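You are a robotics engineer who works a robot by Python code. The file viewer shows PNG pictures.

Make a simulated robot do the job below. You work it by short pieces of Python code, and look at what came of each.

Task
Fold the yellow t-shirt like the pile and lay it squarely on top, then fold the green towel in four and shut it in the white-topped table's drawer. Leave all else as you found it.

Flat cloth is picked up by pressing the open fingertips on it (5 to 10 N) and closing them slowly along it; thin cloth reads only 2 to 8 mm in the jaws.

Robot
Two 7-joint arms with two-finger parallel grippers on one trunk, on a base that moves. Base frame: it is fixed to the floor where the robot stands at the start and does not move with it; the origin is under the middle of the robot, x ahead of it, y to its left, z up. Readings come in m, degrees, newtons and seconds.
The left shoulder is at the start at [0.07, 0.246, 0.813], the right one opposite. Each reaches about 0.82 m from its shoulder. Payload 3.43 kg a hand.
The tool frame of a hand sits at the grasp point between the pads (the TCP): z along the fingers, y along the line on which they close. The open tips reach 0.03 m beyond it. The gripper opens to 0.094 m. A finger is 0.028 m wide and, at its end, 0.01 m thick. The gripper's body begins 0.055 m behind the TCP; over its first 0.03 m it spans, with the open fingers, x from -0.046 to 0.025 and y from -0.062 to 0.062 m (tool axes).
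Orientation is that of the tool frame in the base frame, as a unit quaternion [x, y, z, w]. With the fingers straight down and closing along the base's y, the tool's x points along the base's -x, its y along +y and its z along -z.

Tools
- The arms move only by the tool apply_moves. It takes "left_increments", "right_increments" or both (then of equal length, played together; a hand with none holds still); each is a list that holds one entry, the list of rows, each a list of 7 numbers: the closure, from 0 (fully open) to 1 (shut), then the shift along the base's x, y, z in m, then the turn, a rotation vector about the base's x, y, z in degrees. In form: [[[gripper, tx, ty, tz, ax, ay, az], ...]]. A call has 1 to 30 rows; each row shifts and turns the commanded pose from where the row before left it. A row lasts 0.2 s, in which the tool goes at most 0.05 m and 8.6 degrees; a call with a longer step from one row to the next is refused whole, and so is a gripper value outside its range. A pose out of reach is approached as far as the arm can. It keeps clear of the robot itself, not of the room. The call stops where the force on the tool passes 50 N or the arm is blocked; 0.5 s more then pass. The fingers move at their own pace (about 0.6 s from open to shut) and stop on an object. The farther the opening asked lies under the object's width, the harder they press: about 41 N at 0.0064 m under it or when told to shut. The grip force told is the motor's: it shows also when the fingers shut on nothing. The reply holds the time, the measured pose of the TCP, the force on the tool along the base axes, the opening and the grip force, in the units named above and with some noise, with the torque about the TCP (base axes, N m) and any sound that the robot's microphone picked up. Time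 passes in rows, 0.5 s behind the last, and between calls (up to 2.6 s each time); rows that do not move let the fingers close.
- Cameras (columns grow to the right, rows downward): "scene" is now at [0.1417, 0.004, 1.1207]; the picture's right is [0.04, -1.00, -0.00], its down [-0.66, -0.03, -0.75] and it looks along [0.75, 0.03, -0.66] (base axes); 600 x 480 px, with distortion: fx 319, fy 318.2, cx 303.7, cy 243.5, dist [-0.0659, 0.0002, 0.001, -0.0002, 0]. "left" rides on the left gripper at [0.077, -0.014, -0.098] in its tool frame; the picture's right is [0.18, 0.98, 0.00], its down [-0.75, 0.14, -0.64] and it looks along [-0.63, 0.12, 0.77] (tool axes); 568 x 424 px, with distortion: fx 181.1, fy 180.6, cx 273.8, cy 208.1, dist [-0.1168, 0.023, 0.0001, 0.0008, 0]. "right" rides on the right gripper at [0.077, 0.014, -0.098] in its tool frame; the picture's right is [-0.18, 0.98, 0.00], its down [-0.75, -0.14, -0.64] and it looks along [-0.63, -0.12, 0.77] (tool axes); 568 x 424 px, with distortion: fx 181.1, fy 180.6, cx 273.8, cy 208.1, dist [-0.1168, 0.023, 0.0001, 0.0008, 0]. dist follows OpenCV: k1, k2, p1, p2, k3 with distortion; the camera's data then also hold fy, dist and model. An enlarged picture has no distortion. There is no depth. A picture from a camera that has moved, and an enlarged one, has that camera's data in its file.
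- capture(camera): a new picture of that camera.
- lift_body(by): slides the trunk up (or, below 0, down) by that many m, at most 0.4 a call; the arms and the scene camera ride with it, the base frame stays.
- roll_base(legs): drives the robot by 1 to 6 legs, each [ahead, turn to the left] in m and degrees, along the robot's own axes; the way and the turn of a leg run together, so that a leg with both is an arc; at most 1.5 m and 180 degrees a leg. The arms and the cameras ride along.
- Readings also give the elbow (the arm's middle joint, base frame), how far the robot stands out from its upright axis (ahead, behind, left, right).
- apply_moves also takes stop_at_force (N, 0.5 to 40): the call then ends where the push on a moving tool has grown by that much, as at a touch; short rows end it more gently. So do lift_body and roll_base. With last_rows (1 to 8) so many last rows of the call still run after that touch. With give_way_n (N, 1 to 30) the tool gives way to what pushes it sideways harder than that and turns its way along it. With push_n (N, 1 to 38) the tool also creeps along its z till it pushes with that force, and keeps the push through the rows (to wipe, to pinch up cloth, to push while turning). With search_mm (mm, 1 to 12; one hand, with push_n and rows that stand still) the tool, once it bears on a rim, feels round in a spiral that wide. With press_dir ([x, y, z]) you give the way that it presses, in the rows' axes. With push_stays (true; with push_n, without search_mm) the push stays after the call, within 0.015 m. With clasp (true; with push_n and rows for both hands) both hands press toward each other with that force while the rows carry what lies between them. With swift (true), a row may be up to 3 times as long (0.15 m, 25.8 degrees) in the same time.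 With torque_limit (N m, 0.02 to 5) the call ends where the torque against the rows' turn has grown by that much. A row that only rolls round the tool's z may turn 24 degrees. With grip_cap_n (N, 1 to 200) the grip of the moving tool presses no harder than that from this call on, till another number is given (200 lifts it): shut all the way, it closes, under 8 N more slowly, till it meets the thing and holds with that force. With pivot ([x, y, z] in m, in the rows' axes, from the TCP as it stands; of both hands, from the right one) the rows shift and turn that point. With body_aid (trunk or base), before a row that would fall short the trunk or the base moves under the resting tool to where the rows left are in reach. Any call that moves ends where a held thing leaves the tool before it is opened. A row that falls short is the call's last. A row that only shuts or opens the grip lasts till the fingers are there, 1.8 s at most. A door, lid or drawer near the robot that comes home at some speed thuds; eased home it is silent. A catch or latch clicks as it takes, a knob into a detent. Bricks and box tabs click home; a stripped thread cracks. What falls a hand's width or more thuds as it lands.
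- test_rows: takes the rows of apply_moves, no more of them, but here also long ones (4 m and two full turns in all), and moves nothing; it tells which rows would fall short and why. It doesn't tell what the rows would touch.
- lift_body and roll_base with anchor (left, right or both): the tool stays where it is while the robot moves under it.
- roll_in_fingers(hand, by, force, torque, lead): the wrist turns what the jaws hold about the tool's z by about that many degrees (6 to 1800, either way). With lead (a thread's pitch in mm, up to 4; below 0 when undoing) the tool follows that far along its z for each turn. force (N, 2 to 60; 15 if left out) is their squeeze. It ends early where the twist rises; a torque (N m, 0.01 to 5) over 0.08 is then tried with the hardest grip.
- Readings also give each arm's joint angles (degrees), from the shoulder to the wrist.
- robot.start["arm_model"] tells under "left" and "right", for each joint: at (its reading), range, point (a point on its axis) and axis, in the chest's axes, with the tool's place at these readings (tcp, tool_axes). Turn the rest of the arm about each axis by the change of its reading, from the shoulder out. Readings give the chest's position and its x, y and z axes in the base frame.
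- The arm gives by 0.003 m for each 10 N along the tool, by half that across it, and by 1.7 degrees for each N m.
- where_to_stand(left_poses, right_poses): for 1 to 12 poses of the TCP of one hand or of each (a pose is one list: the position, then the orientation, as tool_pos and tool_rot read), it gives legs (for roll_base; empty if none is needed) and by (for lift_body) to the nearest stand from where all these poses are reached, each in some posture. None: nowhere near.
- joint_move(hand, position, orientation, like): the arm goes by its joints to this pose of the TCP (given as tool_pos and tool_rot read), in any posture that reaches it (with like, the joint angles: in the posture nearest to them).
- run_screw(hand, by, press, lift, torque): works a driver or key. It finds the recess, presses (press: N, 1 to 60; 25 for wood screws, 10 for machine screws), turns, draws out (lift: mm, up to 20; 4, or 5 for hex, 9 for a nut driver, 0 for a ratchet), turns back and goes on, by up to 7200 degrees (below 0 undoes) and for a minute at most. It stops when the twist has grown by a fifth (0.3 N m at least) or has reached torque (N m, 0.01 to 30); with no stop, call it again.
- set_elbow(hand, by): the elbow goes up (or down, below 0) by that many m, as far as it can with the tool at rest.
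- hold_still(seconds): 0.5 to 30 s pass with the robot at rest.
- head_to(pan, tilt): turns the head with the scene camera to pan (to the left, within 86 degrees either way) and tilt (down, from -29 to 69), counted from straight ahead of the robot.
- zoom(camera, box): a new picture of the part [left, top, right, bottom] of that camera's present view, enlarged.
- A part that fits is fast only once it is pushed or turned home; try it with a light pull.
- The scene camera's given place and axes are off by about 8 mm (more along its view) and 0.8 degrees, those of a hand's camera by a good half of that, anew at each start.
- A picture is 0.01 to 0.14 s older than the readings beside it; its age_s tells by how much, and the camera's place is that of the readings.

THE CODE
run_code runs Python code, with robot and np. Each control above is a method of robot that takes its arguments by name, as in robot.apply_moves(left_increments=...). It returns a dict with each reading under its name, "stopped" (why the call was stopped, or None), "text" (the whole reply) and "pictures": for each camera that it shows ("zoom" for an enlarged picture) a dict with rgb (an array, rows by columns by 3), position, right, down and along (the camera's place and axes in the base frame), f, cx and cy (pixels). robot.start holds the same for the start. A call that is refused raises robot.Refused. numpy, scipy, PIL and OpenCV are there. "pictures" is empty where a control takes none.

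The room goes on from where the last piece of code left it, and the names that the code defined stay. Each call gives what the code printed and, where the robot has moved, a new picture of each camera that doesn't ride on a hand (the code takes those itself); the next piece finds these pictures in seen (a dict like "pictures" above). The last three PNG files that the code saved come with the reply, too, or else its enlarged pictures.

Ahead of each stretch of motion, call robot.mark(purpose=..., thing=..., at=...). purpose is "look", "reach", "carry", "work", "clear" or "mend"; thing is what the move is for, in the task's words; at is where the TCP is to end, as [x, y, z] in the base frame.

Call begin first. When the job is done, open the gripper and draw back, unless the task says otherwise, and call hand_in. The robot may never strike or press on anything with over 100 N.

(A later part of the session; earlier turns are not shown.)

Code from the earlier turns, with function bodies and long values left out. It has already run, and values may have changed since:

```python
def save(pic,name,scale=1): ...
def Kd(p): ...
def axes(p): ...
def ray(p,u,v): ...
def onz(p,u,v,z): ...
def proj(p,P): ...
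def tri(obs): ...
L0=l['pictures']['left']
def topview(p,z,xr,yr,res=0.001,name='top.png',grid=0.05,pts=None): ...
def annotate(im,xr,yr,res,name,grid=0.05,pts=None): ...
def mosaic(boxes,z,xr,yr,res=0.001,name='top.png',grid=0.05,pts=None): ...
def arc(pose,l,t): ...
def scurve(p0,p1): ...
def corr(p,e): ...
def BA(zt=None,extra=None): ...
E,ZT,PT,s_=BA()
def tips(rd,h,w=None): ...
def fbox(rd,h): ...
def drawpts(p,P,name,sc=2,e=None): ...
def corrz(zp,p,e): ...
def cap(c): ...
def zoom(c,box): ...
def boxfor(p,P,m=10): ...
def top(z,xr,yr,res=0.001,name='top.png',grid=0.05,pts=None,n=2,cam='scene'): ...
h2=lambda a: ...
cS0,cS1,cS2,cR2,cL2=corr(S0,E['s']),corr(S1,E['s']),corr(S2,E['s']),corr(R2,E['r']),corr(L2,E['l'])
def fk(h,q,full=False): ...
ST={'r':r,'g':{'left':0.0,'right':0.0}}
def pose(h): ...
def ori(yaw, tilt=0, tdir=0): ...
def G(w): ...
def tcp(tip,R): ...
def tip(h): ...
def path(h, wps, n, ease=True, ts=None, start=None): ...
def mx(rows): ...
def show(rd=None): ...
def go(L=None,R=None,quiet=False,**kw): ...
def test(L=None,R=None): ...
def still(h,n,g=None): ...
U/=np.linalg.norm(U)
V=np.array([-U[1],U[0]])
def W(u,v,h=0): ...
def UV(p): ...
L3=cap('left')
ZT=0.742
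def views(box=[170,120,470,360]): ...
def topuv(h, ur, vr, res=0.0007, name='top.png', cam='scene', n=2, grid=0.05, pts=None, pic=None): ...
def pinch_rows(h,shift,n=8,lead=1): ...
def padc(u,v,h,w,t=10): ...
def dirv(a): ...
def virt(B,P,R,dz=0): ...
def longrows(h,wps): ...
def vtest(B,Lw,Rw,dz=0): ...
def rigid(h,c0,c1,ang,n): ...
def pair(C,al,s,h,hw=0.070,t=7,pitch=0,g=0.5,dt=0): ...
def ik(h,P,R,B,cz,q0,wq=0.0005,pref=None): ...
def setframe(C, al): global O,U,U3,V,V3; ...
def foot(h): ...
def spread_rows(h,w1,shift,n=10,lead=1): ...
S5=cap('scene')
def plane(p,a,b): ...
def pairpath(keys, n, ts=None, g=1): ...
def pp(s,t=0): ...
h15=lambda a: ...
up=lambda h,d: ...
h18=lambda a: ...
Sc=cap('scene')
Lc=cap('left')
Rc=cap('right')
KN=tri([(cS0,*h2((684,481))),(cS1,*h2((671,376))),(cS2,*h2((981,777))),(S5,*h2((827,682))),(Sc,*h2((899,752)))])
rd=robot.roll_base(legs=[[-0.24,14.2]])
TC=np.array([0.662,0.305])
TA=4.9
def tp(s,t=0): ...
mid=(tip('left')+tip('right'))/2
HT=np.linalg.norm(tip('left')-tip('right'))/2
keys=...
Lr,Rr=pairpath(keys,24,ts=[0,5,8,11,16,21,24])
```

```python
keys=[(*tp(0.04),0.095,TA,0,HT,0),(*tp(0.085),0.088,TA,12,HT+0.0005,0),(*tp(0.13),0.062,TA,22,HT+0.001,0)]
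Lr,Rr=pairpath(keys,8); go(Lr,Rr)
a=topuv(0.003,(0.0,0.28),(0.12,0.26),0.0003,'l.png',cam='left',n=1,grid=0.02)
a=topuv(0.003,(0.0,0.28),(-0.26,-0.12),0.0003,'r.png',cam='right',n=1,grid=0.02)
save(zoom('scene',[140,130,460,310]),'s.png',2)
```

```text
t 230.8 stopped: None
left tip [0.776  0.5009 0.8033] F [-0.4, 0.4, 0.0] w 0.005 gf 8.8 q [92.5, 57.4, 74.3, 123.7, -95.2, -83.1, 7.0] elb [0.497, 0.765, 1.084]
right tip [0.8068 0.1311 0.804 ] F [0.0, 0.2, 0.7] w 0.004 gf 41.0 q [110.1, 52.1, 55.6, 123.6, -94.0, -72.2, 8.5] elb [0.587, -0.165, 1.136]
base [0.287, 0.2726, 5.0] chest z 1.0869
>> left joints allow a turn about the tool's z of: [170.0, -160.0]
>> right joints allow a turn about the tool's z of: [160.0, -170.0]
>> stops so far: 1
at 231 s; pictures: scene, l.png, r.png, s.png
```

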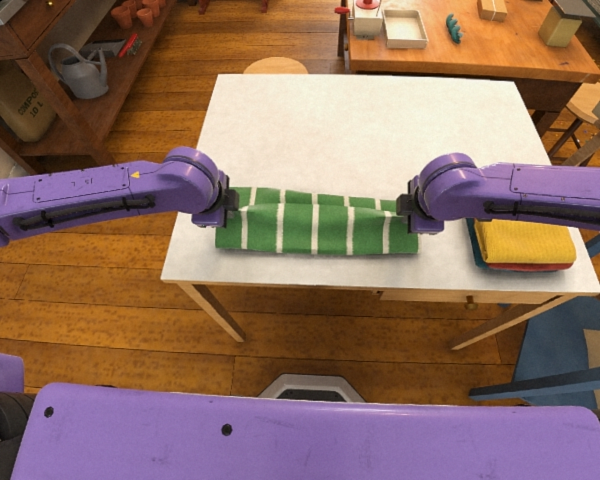

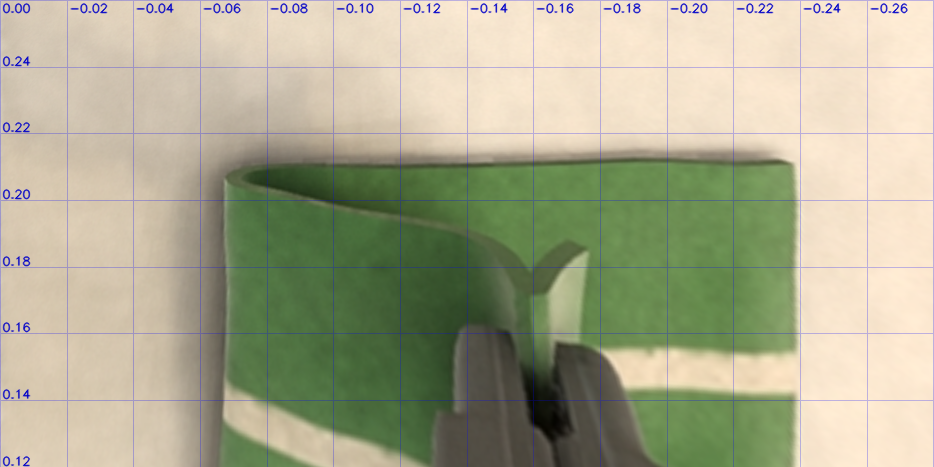

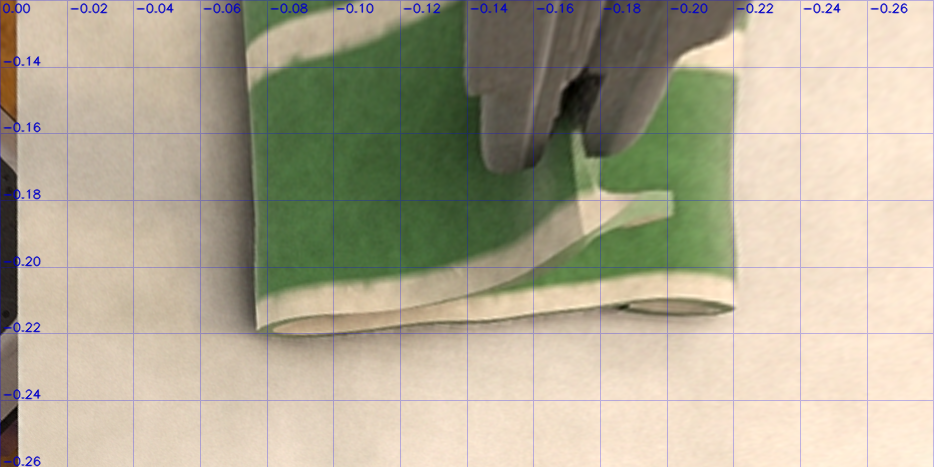

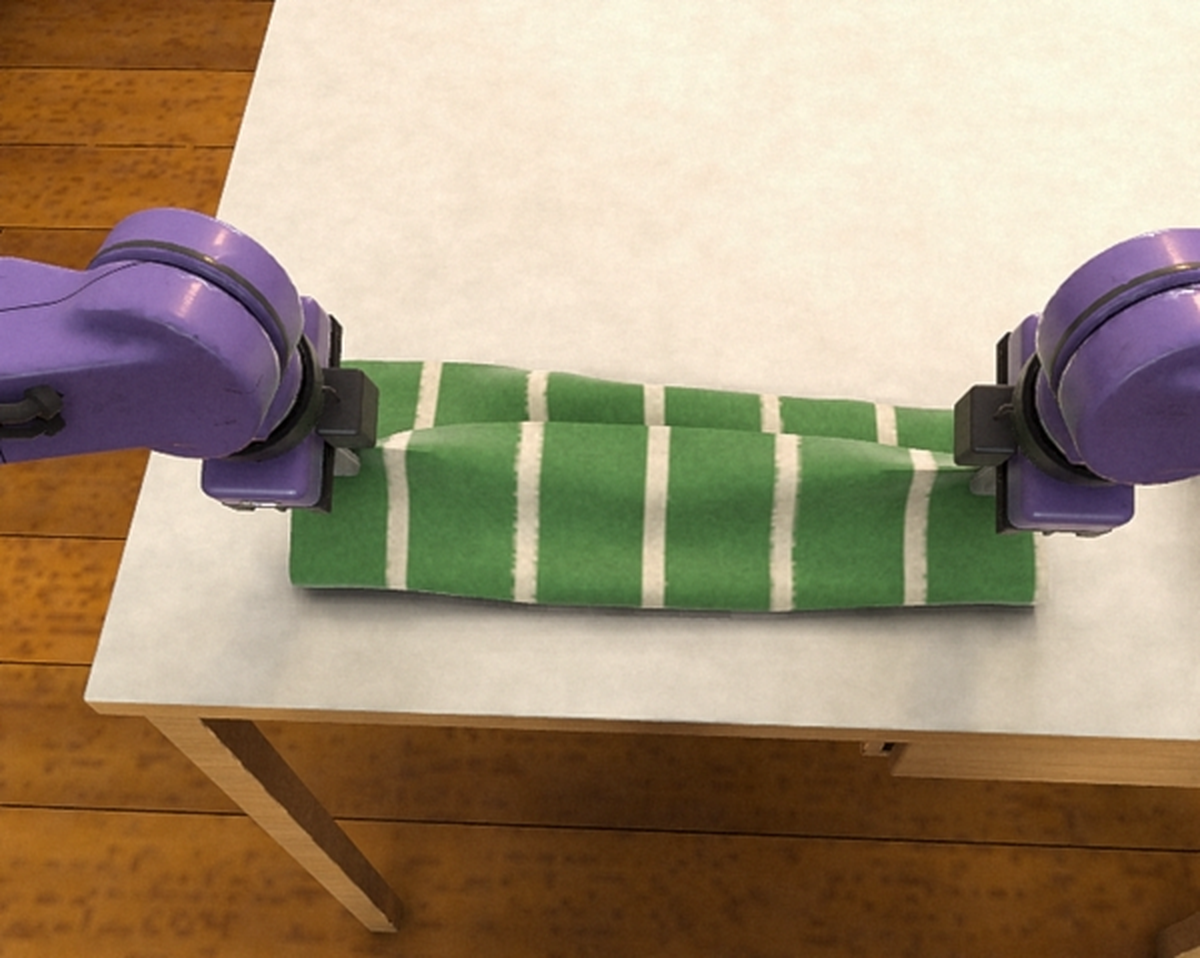

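```python
save(zoom('right',[130,90,260,190]),'r.png',1.8); save(zoom('left',[330,110,460,210]),'l.png',1.8)
```

```text
at 231 s; pictures: r.png, l.png
```

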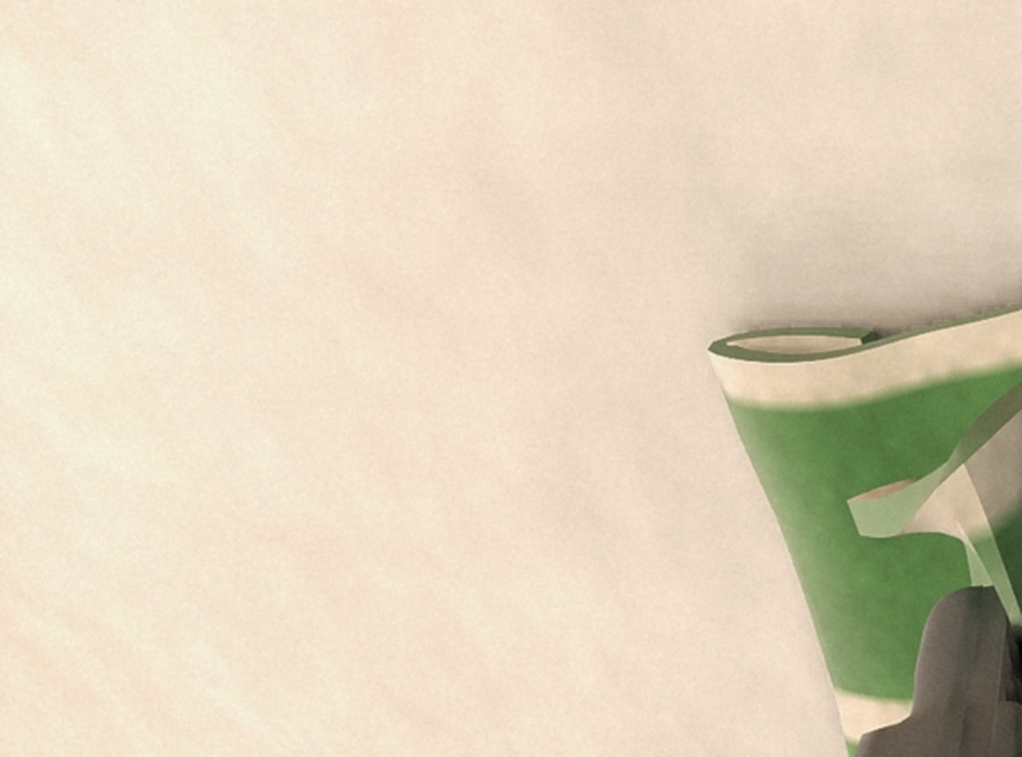

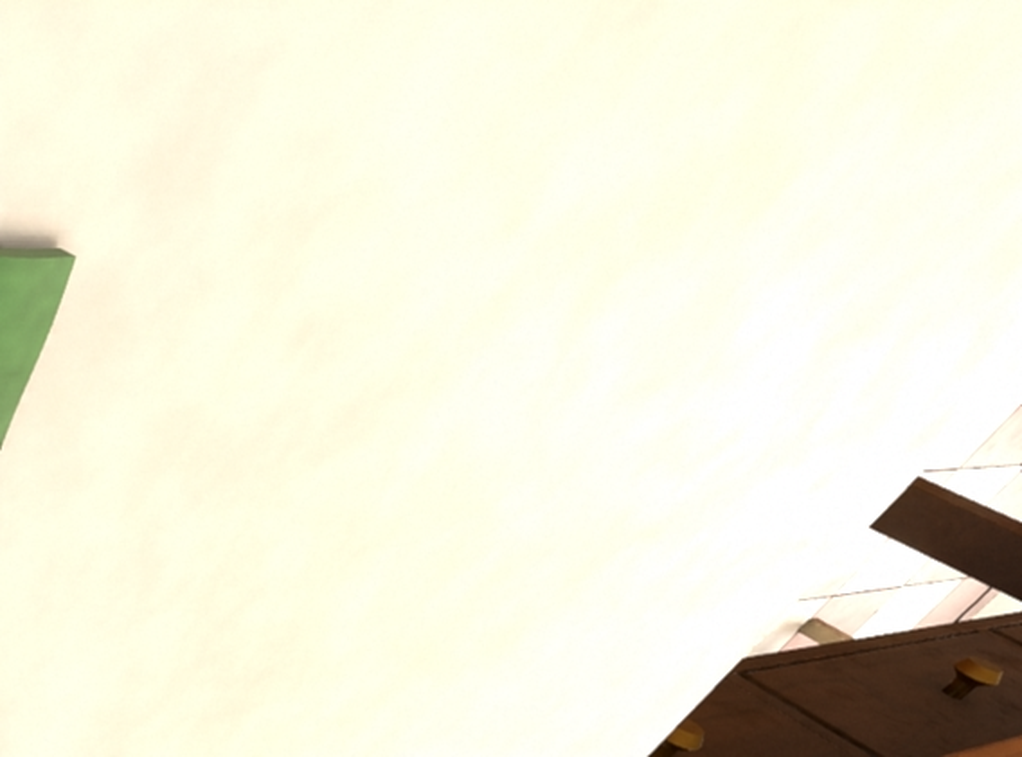

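```python
robot.mark(purpose='mend',thing='green towel',at=[0.91,0.51,1.07])
keys=[(*tp(0.13),0.062,TA,22,HT+0.001,0),(*tp(0.14),0.16,TA,15,HT+0.001,0),(*tp(0.21),0.275,TA,15,HT+0.001,0),(*tp(0.275),0.305,TA,22,HT+0.001,0)]
Lr,Rr=pairpath(keys,14); test(Lr,Rr); go(Lr,Rr)
Sc=cap('scene');Lc=cap('left');Rc=cap('right')
save(Lc,'l.png',1.5); save(Rc,'r.png',1.5); save(Sc,'s.png',2)
```

```text
L (np.float64(0.03), np.float64(2.62))
R (np.float64(0.03), np.float64(2.62))
every row is in reach
t 234.4 stopped: None
left tip [0.9196 0.513  1.0467] F [0.3, 0.4, -0.3] w 0.005 gf 9.1 q [111.3, 37.7, 88.1, 81.9, -57.5, -105.2, -12.4] elb [0.554, 0.695, 1.173]
right tip [0.9522 0.1445 1.047 ] F [-0.6, 0.2, 0.1] w 0.004 gf 40.7 q [124.3, 34.6, 69.2, 81.4, -50.9, -92.8, -18.8] elb [0.605, -0.091, 1.218]
base [0.287, 0.2726, 5.0] chest z 1.0867
>> left joints allow a turn about the tool's z of: [170.0, -250.0]
>> right joints allow a turn about the tool's z of: [250.0, -160.0]
>> stops so far: 1
at 235 s; pictures: scene, l.png, r.png, s.png
```

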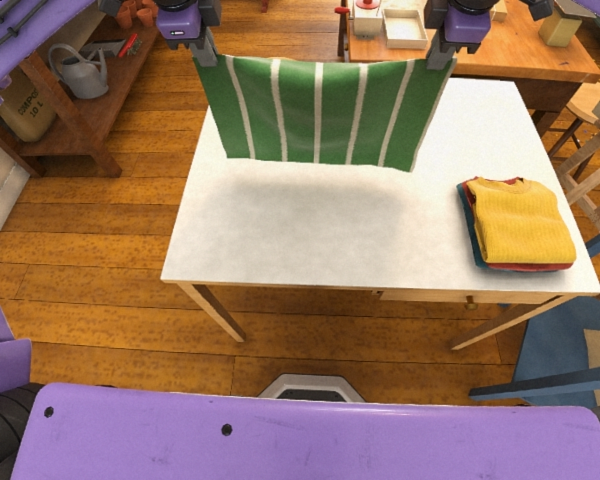

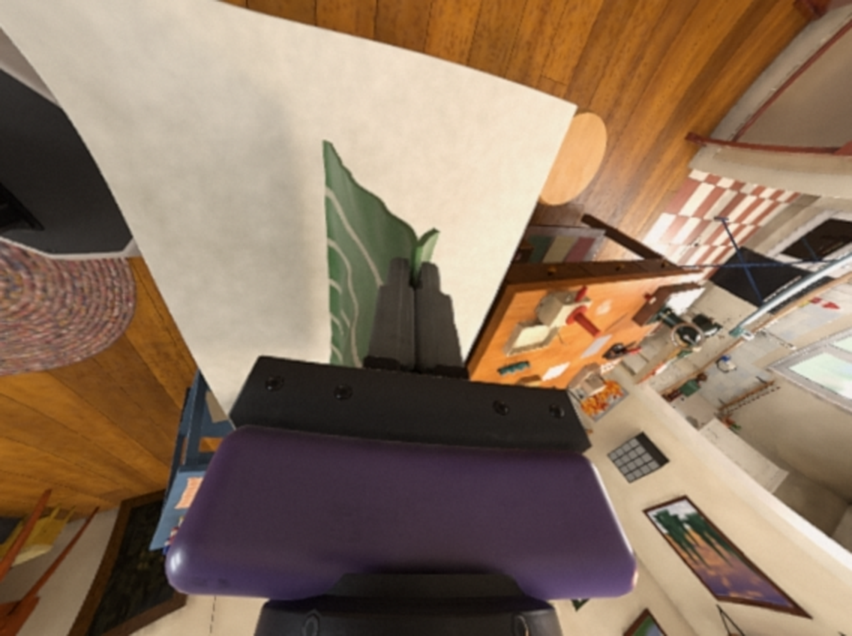

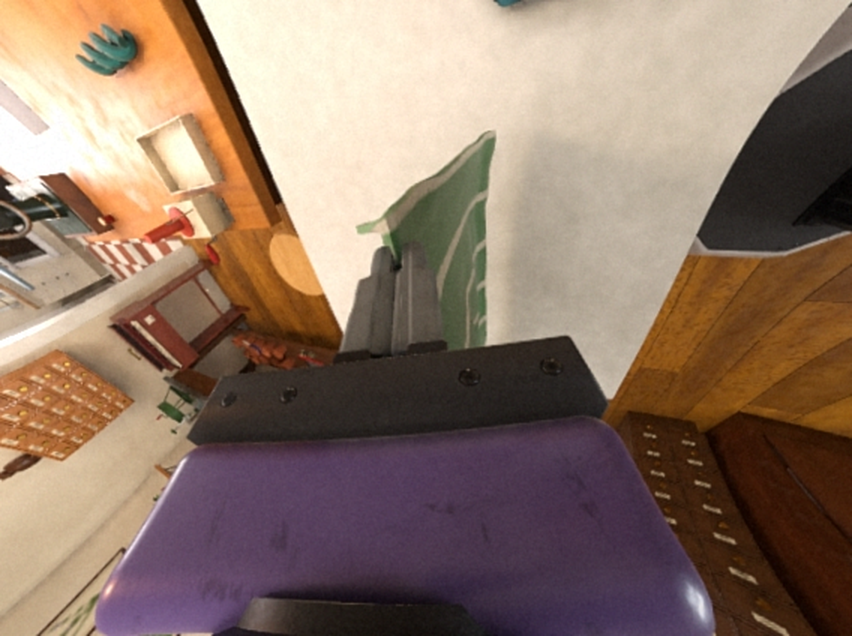

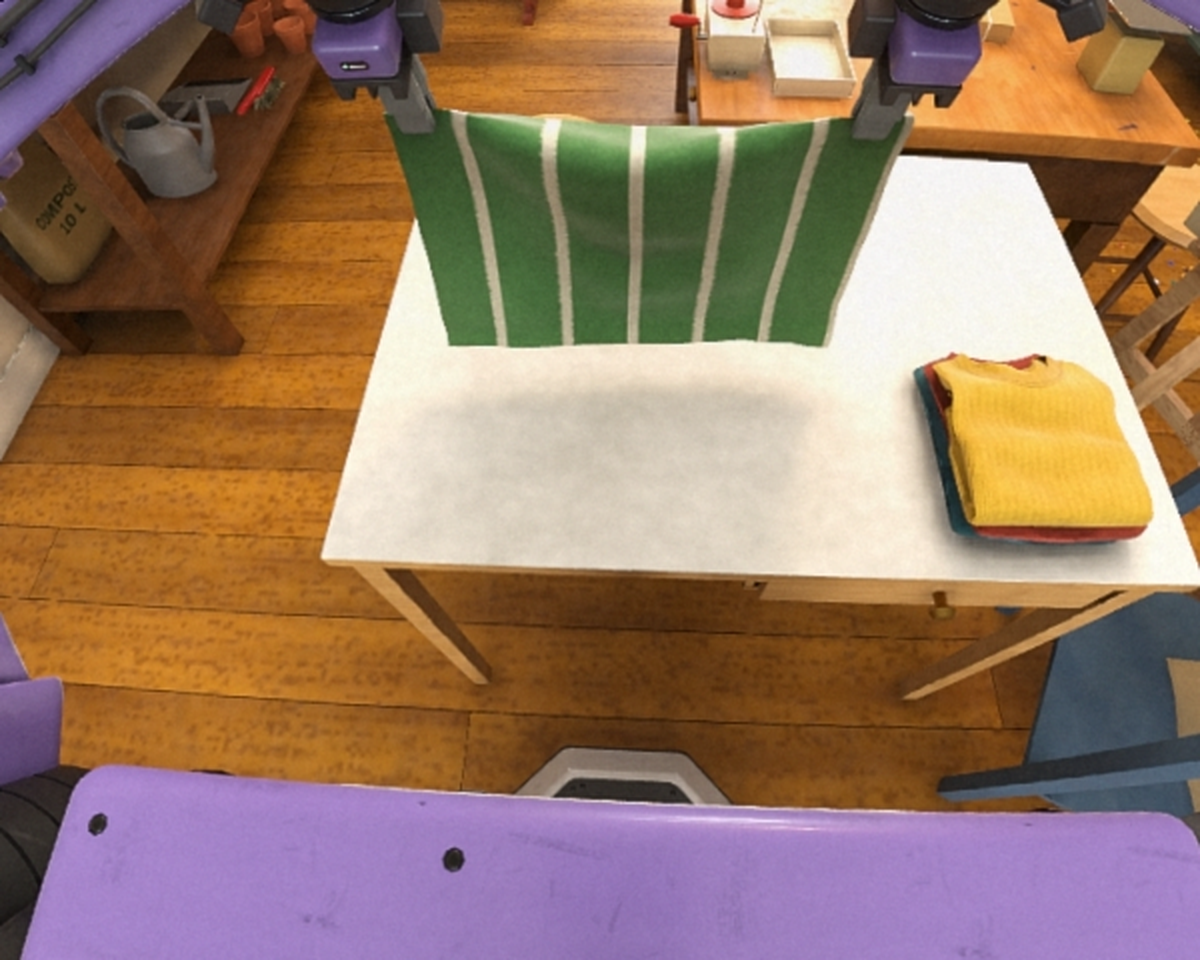

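```python
Sc=cap('scene');Lc=cap('left');Rc=cap('right')
def greenmask(p):
    a=p['rgb'].astype(int); return (a[...,1]>a[...,0]+8)&(a[...,1]>a[...,2]+8)
ZL=zoom('left',[170,70,330,190]); ZR=zoom('right',[220,65,380,185]); ZS=zoom('scene',[205,110,435,200])
save(ZL,'l.png',1.5);save(ZR,'r.png',1.5);save(ZS,'s.png',2)
```

```text
at 238 s; pictures: l.png, r.png, s.png
```

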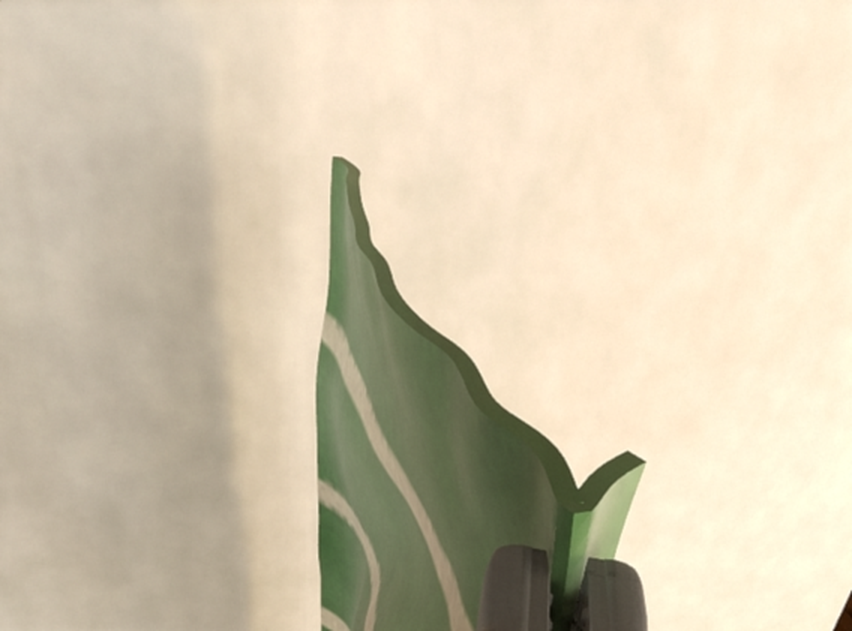

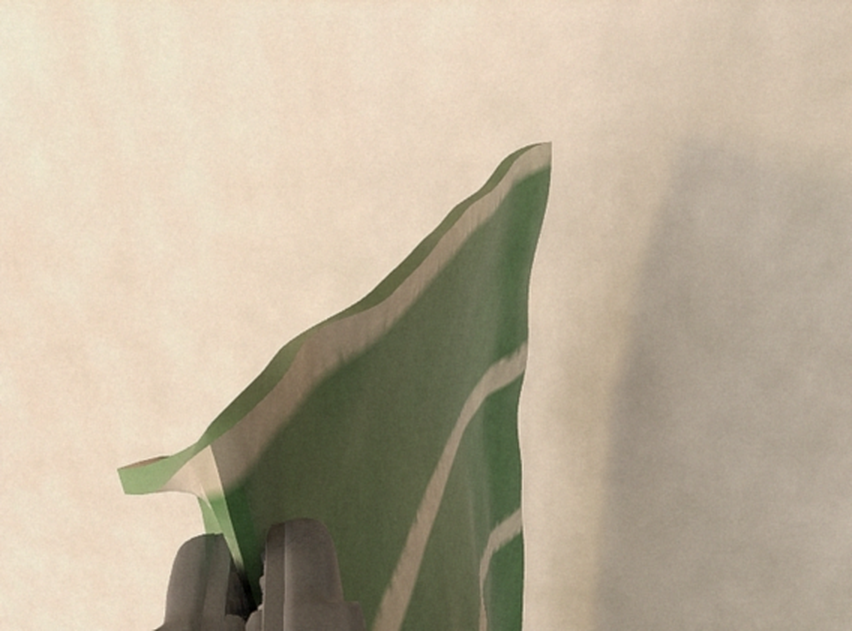

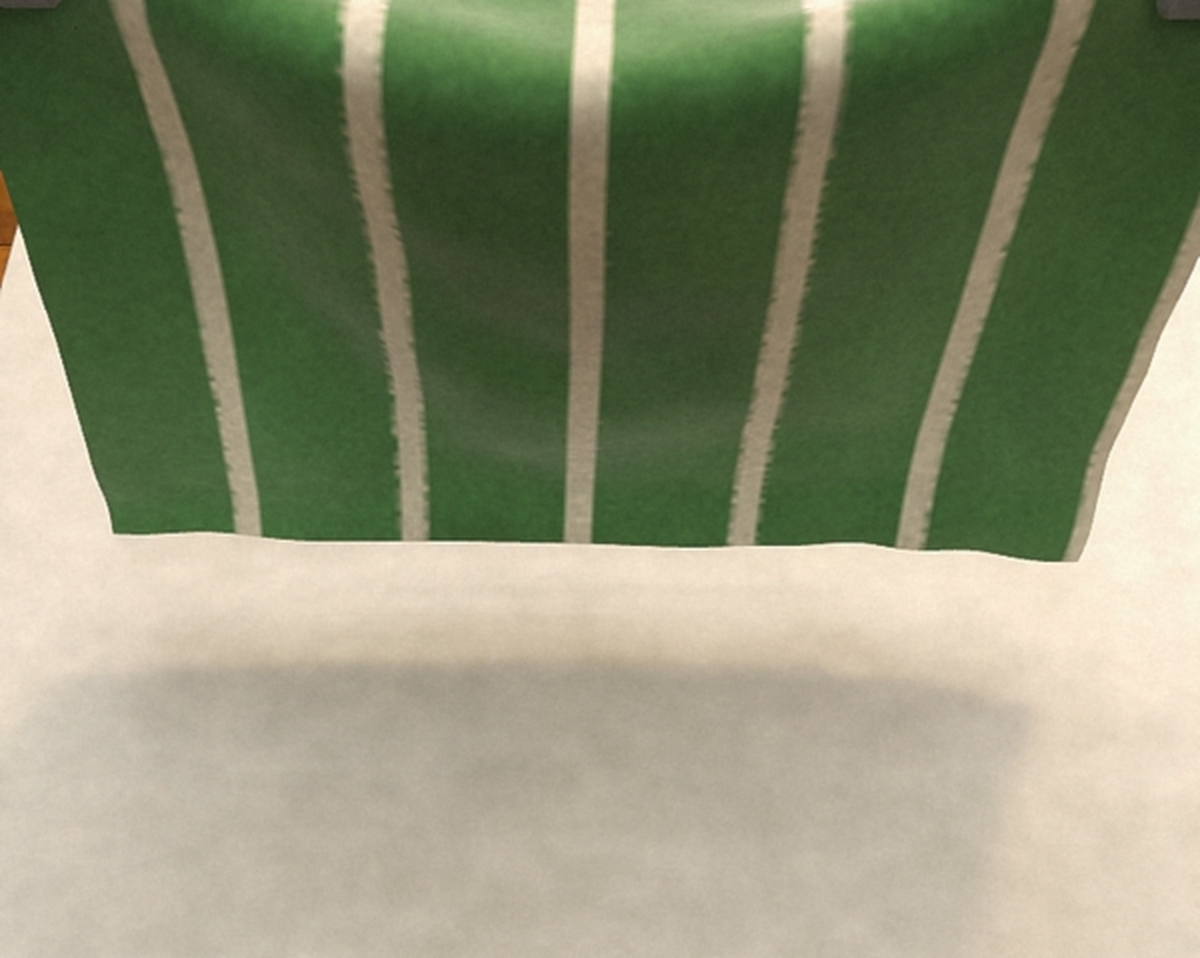

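```python
a=tri([(ZS,*h2((114,533))),(ZL,*h15((333,158)))]); b=tri([(ZS,*h2((1078,560))),(ZR,*h15((550,144)))])
print(a,UV(a[0]),tip('left')[2]-a[0][2]); print(b,UV(b[0]),tip('right')[2]-b[0][2])
```

```text
(array([0.921 , 0.5416, 0.7855]), [0.0030919517091452945, 0.003091951709145278]) [0.2783 0.2136] 0.2611793171820276
(array([0.9491, 0.1107, 0.7911]), [0.002575435020259143, 0.002575435020259307]) [ 0.2695 -0.2181] 0.2559281713143583
at 238 s; pictures: none, as the robot has not moved
```

```python
print(tip('left'),tip('right'),HT,TA,TC)
p=cap('scene'); save(p,'s.png',2)
pl=cap('left'); save(pl,'l.png',2)
pr=cap('right'); save(pr,'r.png',2)
```

```text
[0.9196 0.513  1.0467] [0.9522 0.1445 1.047 ] 0.1839936901382666 4.9 [0.662 0.305]
at 240 s; pictures: s.png, l.png, r.png
```

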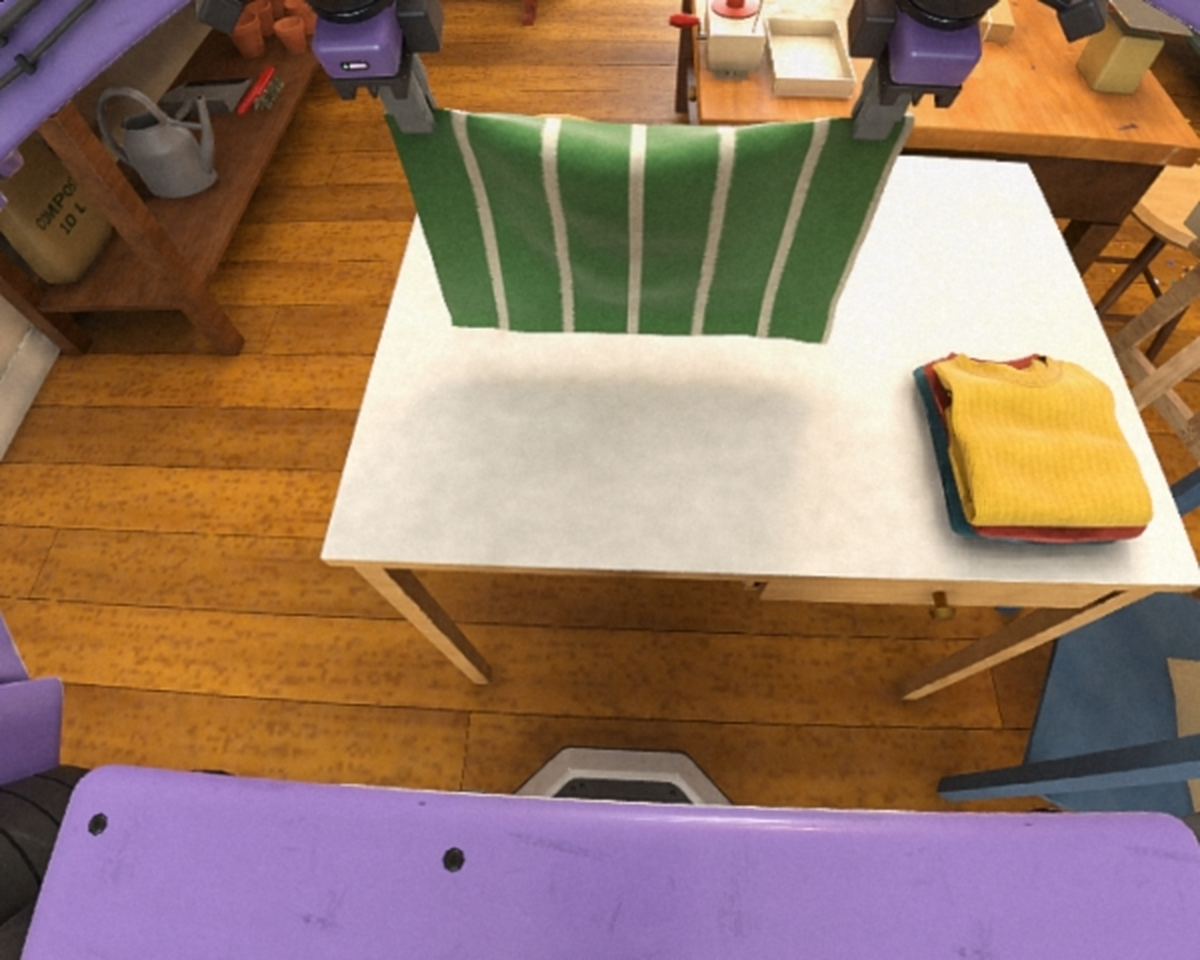

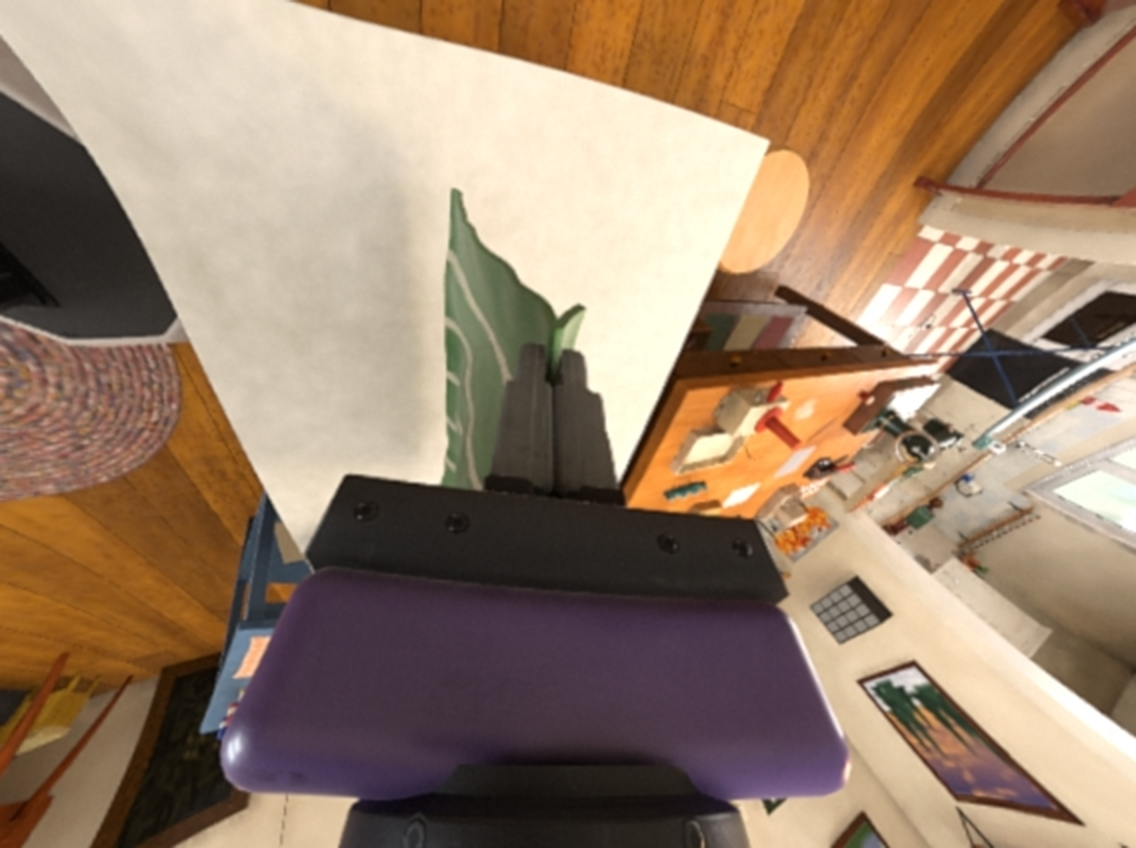

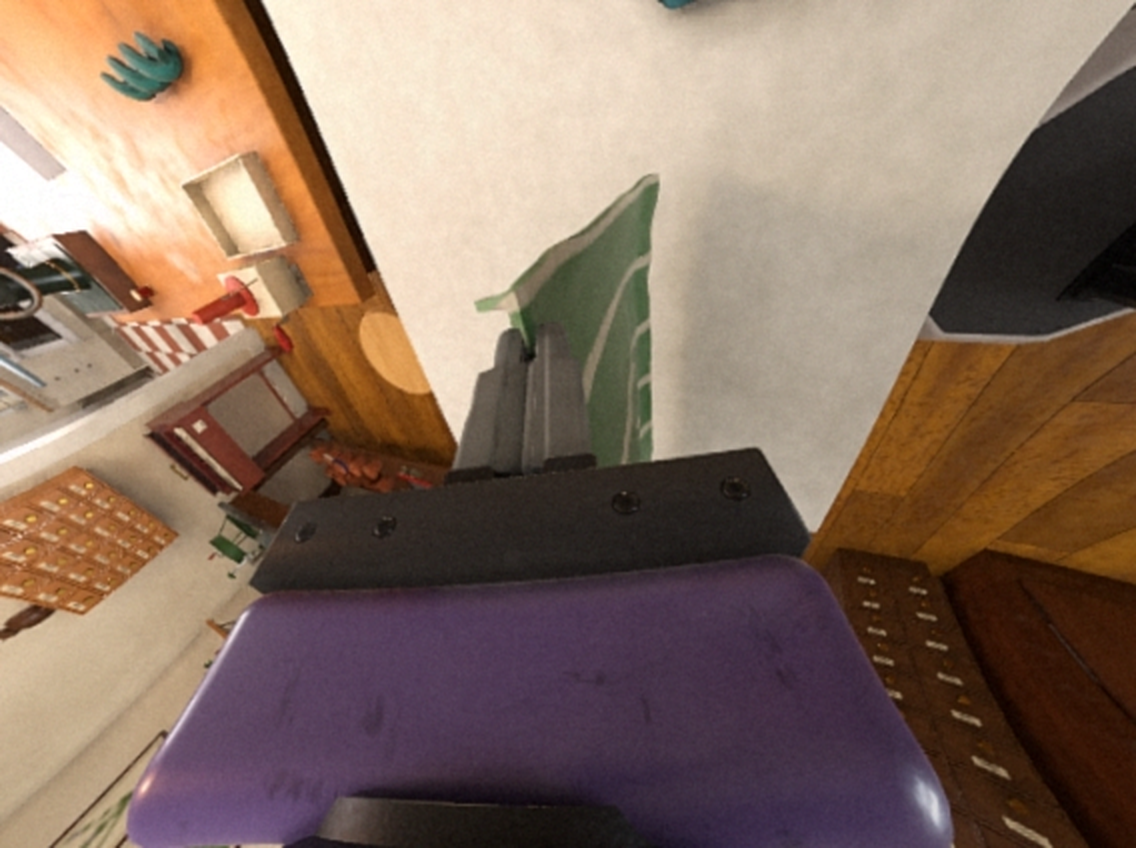

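```python
setframe(TC,TA)
def K(s,h,pitch,hw=HT+0.001,t=0): return (*tp(s),h,TA,pitch,hw,t)
keys=[K(0.275,0.305,22),K(0.245,0.268,20),K(0.19,0.243,16),K(0.14,0.215,12)]
L,R=pairpath(keys,9)
test(L,R)
robot.mark(purpose='mend',thing='green towel',at=[float(x) for x in np.r_[tp(0.14,-HT),ZT+0.245]])
go(L,R)
pl=cap('left'); save(pl,'l.png',2)
pr=cap('right'); save(pr,'r.png',2)
p=cap('scene'); save(p,'s.png',2)
```

```text
L (np.float64(0.023), np.float64(1.63))
R (np.float64(0.023), np.float64(1.63))
every row is in reach
t 242.2 stopped: None
left tip [0.7852 0.5013 0.9572] F [0.6, 0.3, 0.3] w 0.005 gf 8.3 q [110.8, 52.8, 82.3, 112.8, -52.9, -105.3, 2.8] elb [0.505, 0.75, 1.15]
right tip [0.8162 0.1326 0.9571] F [-0.2, 0.4, 0.5] w 0.004 gf 40.8 q [127.6, 49.4, 63.3, 113.2, -51.2, -91.7, -4.0] elb [0.568, -0.156, 1.199]
base [0.2871, 0.2726, 5.0] chest z 1.0855
>> left joints allow a turn about the tool's z of: [200.0, -250.0]
>> right joints allow a turn about the tool's z of: [250.0, -180.0]
>> stops so far: 1
at 243 s; pictures: scene, l.png, r.png, s.png
```

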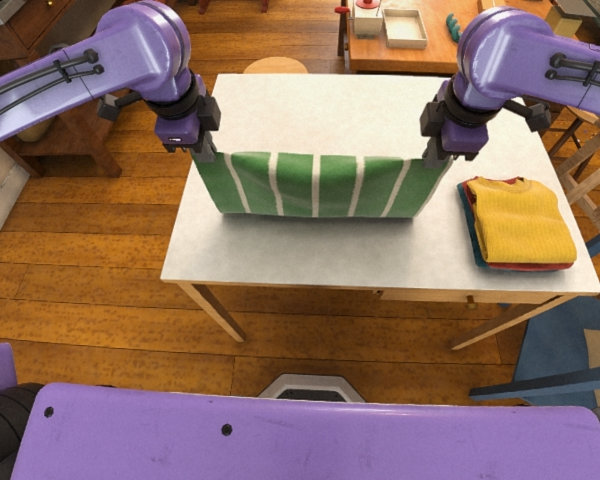

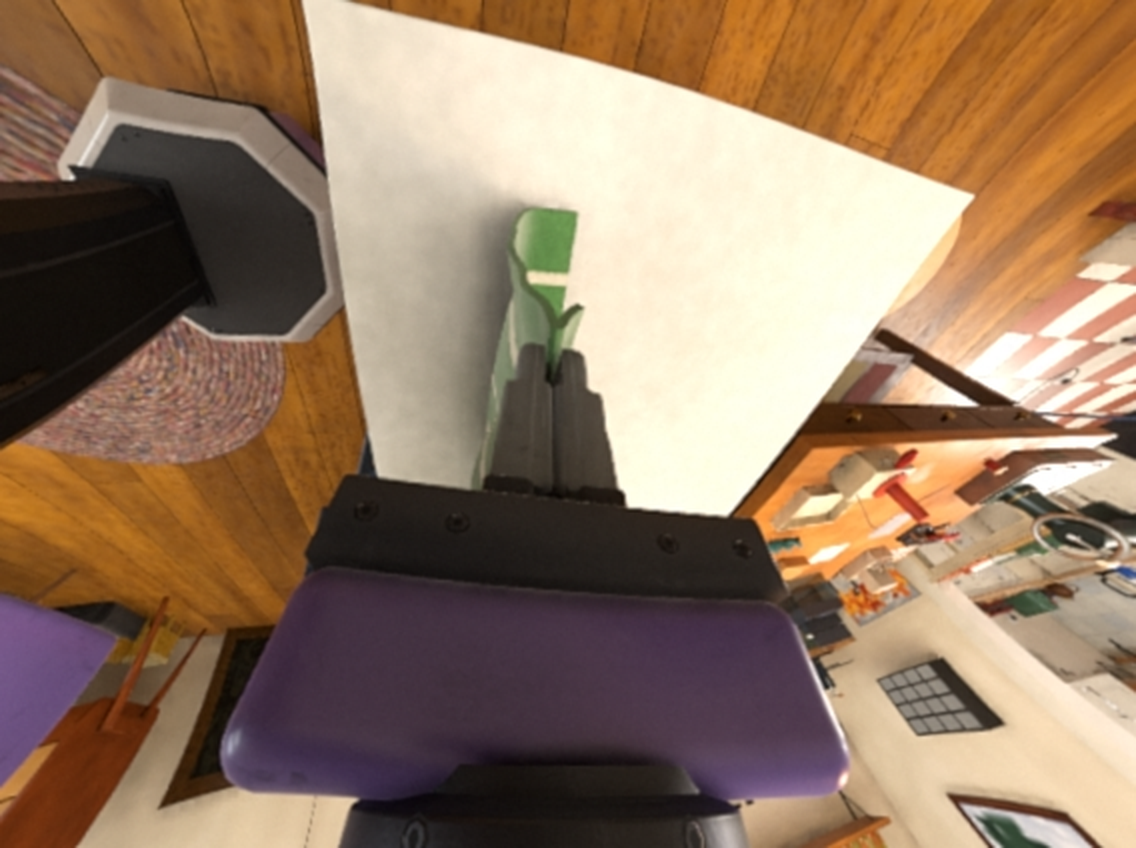

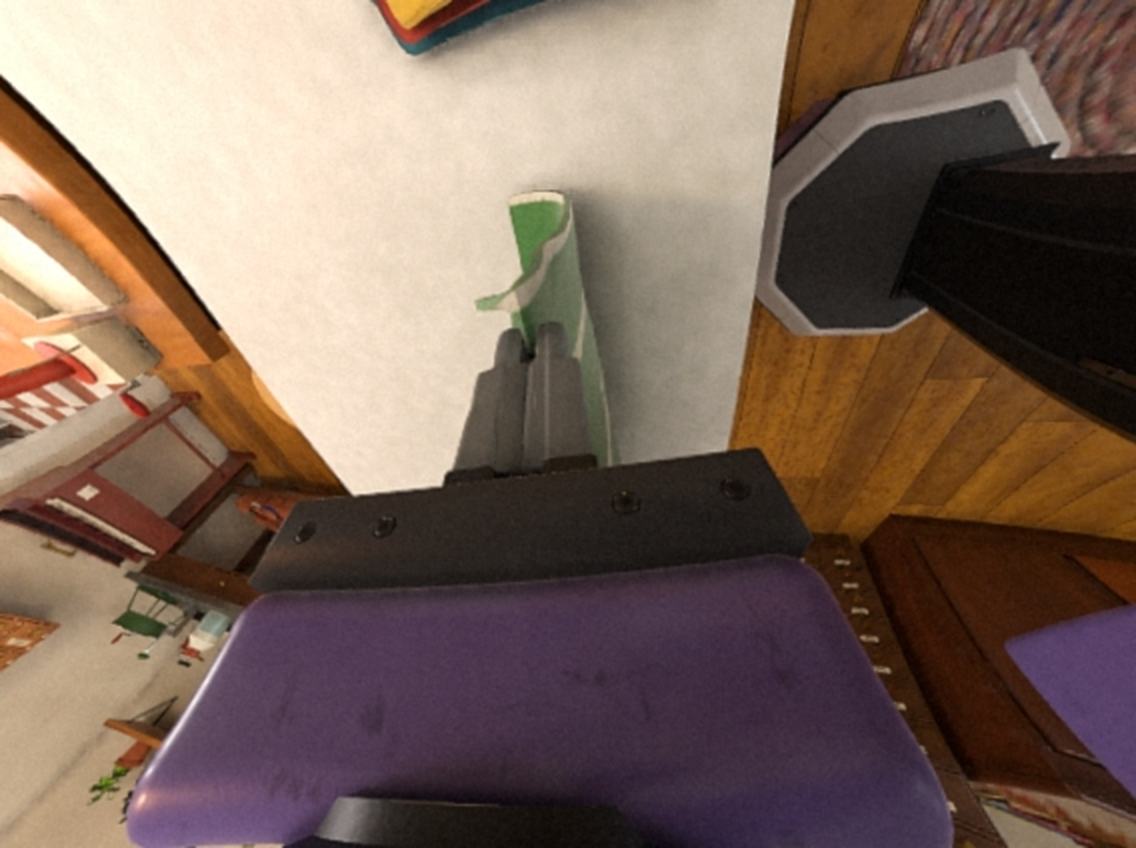

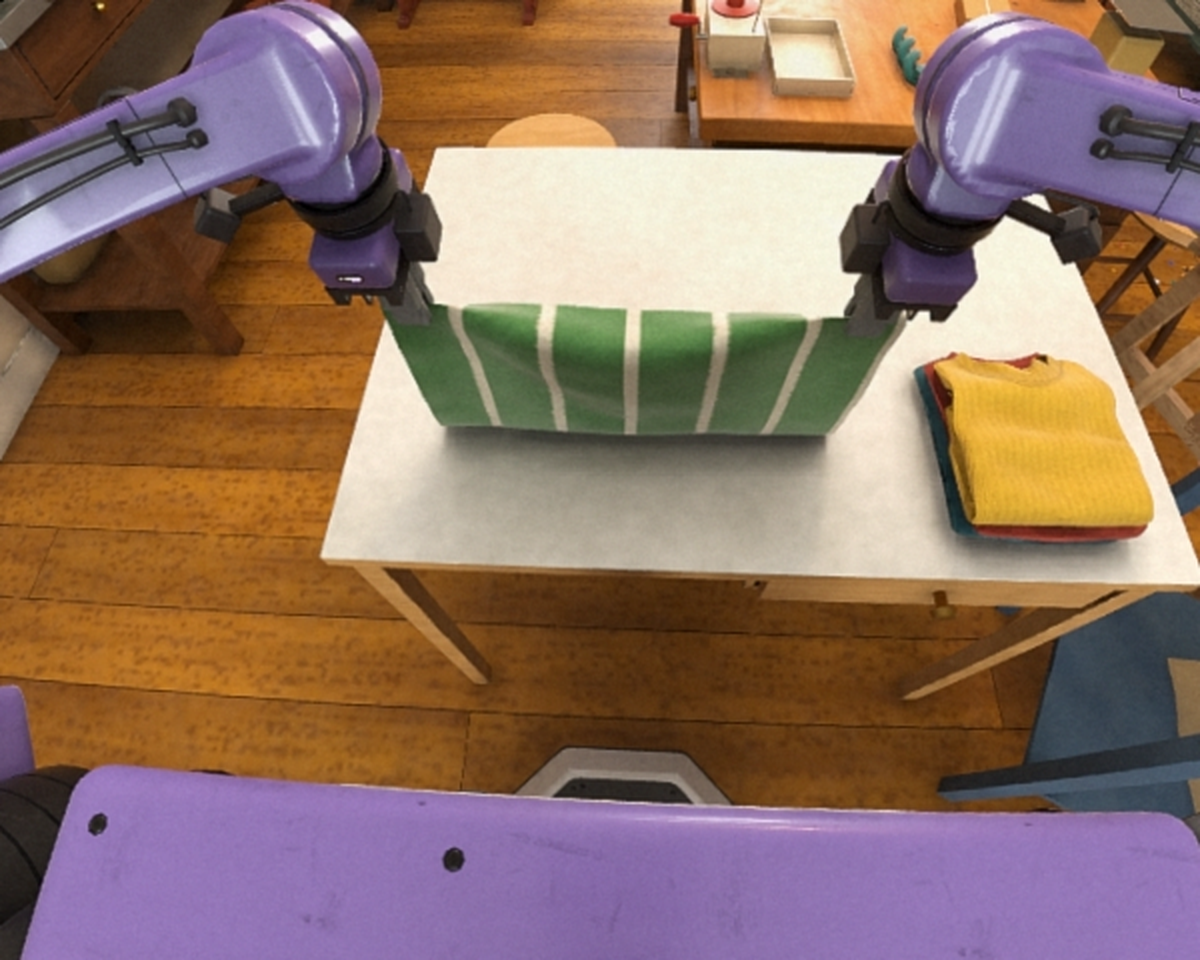

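```python
a=onz(pl,577/2,211/2,ZT+0.003); b=onz(pr,509/2,199/2,ZT+0.003); print(UV(a),UV(b))
z1=zoom('left',[220,80,340,200]); save(z1,'zl.png',1)
z2=zoom('right',[210,70,330,190]); save(z2,'zr.png',1)
print(ST['r']['text'])
```

```text
[0.2037 0.2149] [ 0.2143 -0.2176]
time: 242.2
left_tool_pos: [0.7791, 0.5007, 0.9866]
left_tool_rot: [0.673, 0.733, 0.077, 0.069]
left_wrist_force: [0.6, 0.3, 0.3]
left_wrist_torque: [-0.08, 0.06, -0.02]
left_grip_width: 0.005
left_grip_force: 8.3
left_joint angles: [110.8, 52.8, 82.3, 112.8, -52.9, -105.3, 2.8]
left_elbow: [0.505, 0.75, 1.15]
right_tool_pos: [0.8098, 0.1319, 0.9864]
right_tool_rot: [0.733, -0.672, 0.072, -0.081]
right_wrist_force: [-0.2, 0.4, 0.5]
right_wrist_torque: [-0.01, -0.11, -0.03]
right_grip_width: 0.004
right_grip_force: 40.8
right_joint angles: [127.6, 49.4, 63.3, 113.2, -51.2, -91.7, -4.0]
right_elbow: [0.568, -0.156, 1.199]
left joints allow a turn about the tool's z of: [200.0, -250.0]
right joints allow a turn about the tool's z of: [250.0, -180.0]
trunk travel left (down, up): [-0.664, 0.176]
robot x, y, heading: [0.2871, 0.2726, 5.0]
stands out: [0.54, 0.27, 0.53, 0.52]
chest position: [0.3054, 0.273, 1.0855]
chest axes: [[0.9963, 0.0843, -0.0165], [-0.0843, 0.9964, -0.0004], [0.0164, 0.0018, 0.9999]]
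head pan, tilt: [2.5, 61.9]
stops so far: 1
at 243 s; pictures: zl.png, zr.png
```

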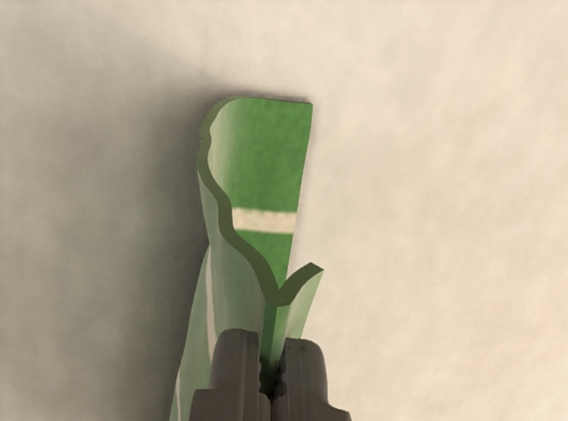

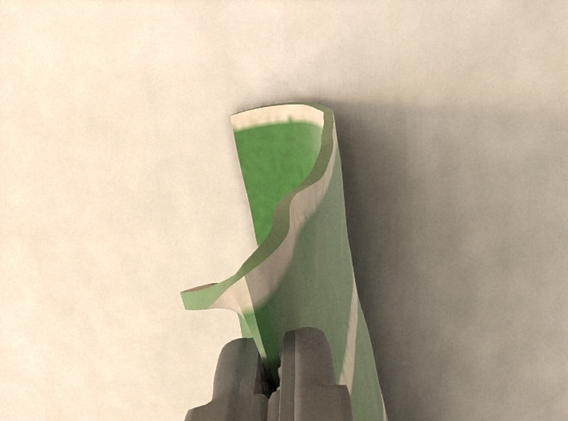

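```python
keys=[K(0.14,0.215,12),K(0.09,0.165,6),K(0.055,0.118,4),K(0.058,0.098,6),K(0.095,0.088,14),K(0.135,0.064,22)]
L,R=pairpath(keys,16)
test(L,R)
robot.mark(purpose='work',thing='green towel',at=[float(x) for x in np.r_[tp(0.135,-HT),ZT+0.09]])
go(L,R)
pl=cap('left'); save(pl,'l.png',2)
pr=cap('right'); save(pr,'r.png',2)
p=cap('scene'); z=zoom('scene',[170,140,470,290]); save(z,'s.png',2)
```

```text
L (np.float64(0.0204), np.float64(4.11))
R (np.float64(0.0204), np.float64(4.11))
every row is in reach
t 247.0 stopped: None
left tip [0.7806 0.5    0.8058] F [0.2, 1.0, 0.3] w 0.005 gf 8.6 q [92.8, 56.9, 74.6, 122.7, -94.3, -83.0, 6.2] elb [0.499, 0.764, 1.085]
right tip [0.813  0.1323 0.806 ] F [-0.8, 0.1, 0.2] w 0.004 gf 41.1 q [110.3, 51.3, 56.0, 122.0, -92.3, -71.9, 6.9] elb [0.589, -0.162, 1.138]
base [0.287, 0.2726, 5.0] chest z 1.0866
>> left joints allow a turn about the tool's z of: [170.0, -160.0]
>> right joints allow a turn about the tool's z of: [160.0, -170.0]
>> stops so far: 1
at 247 s; pictures: scene, l.png, r.png, s.png
```

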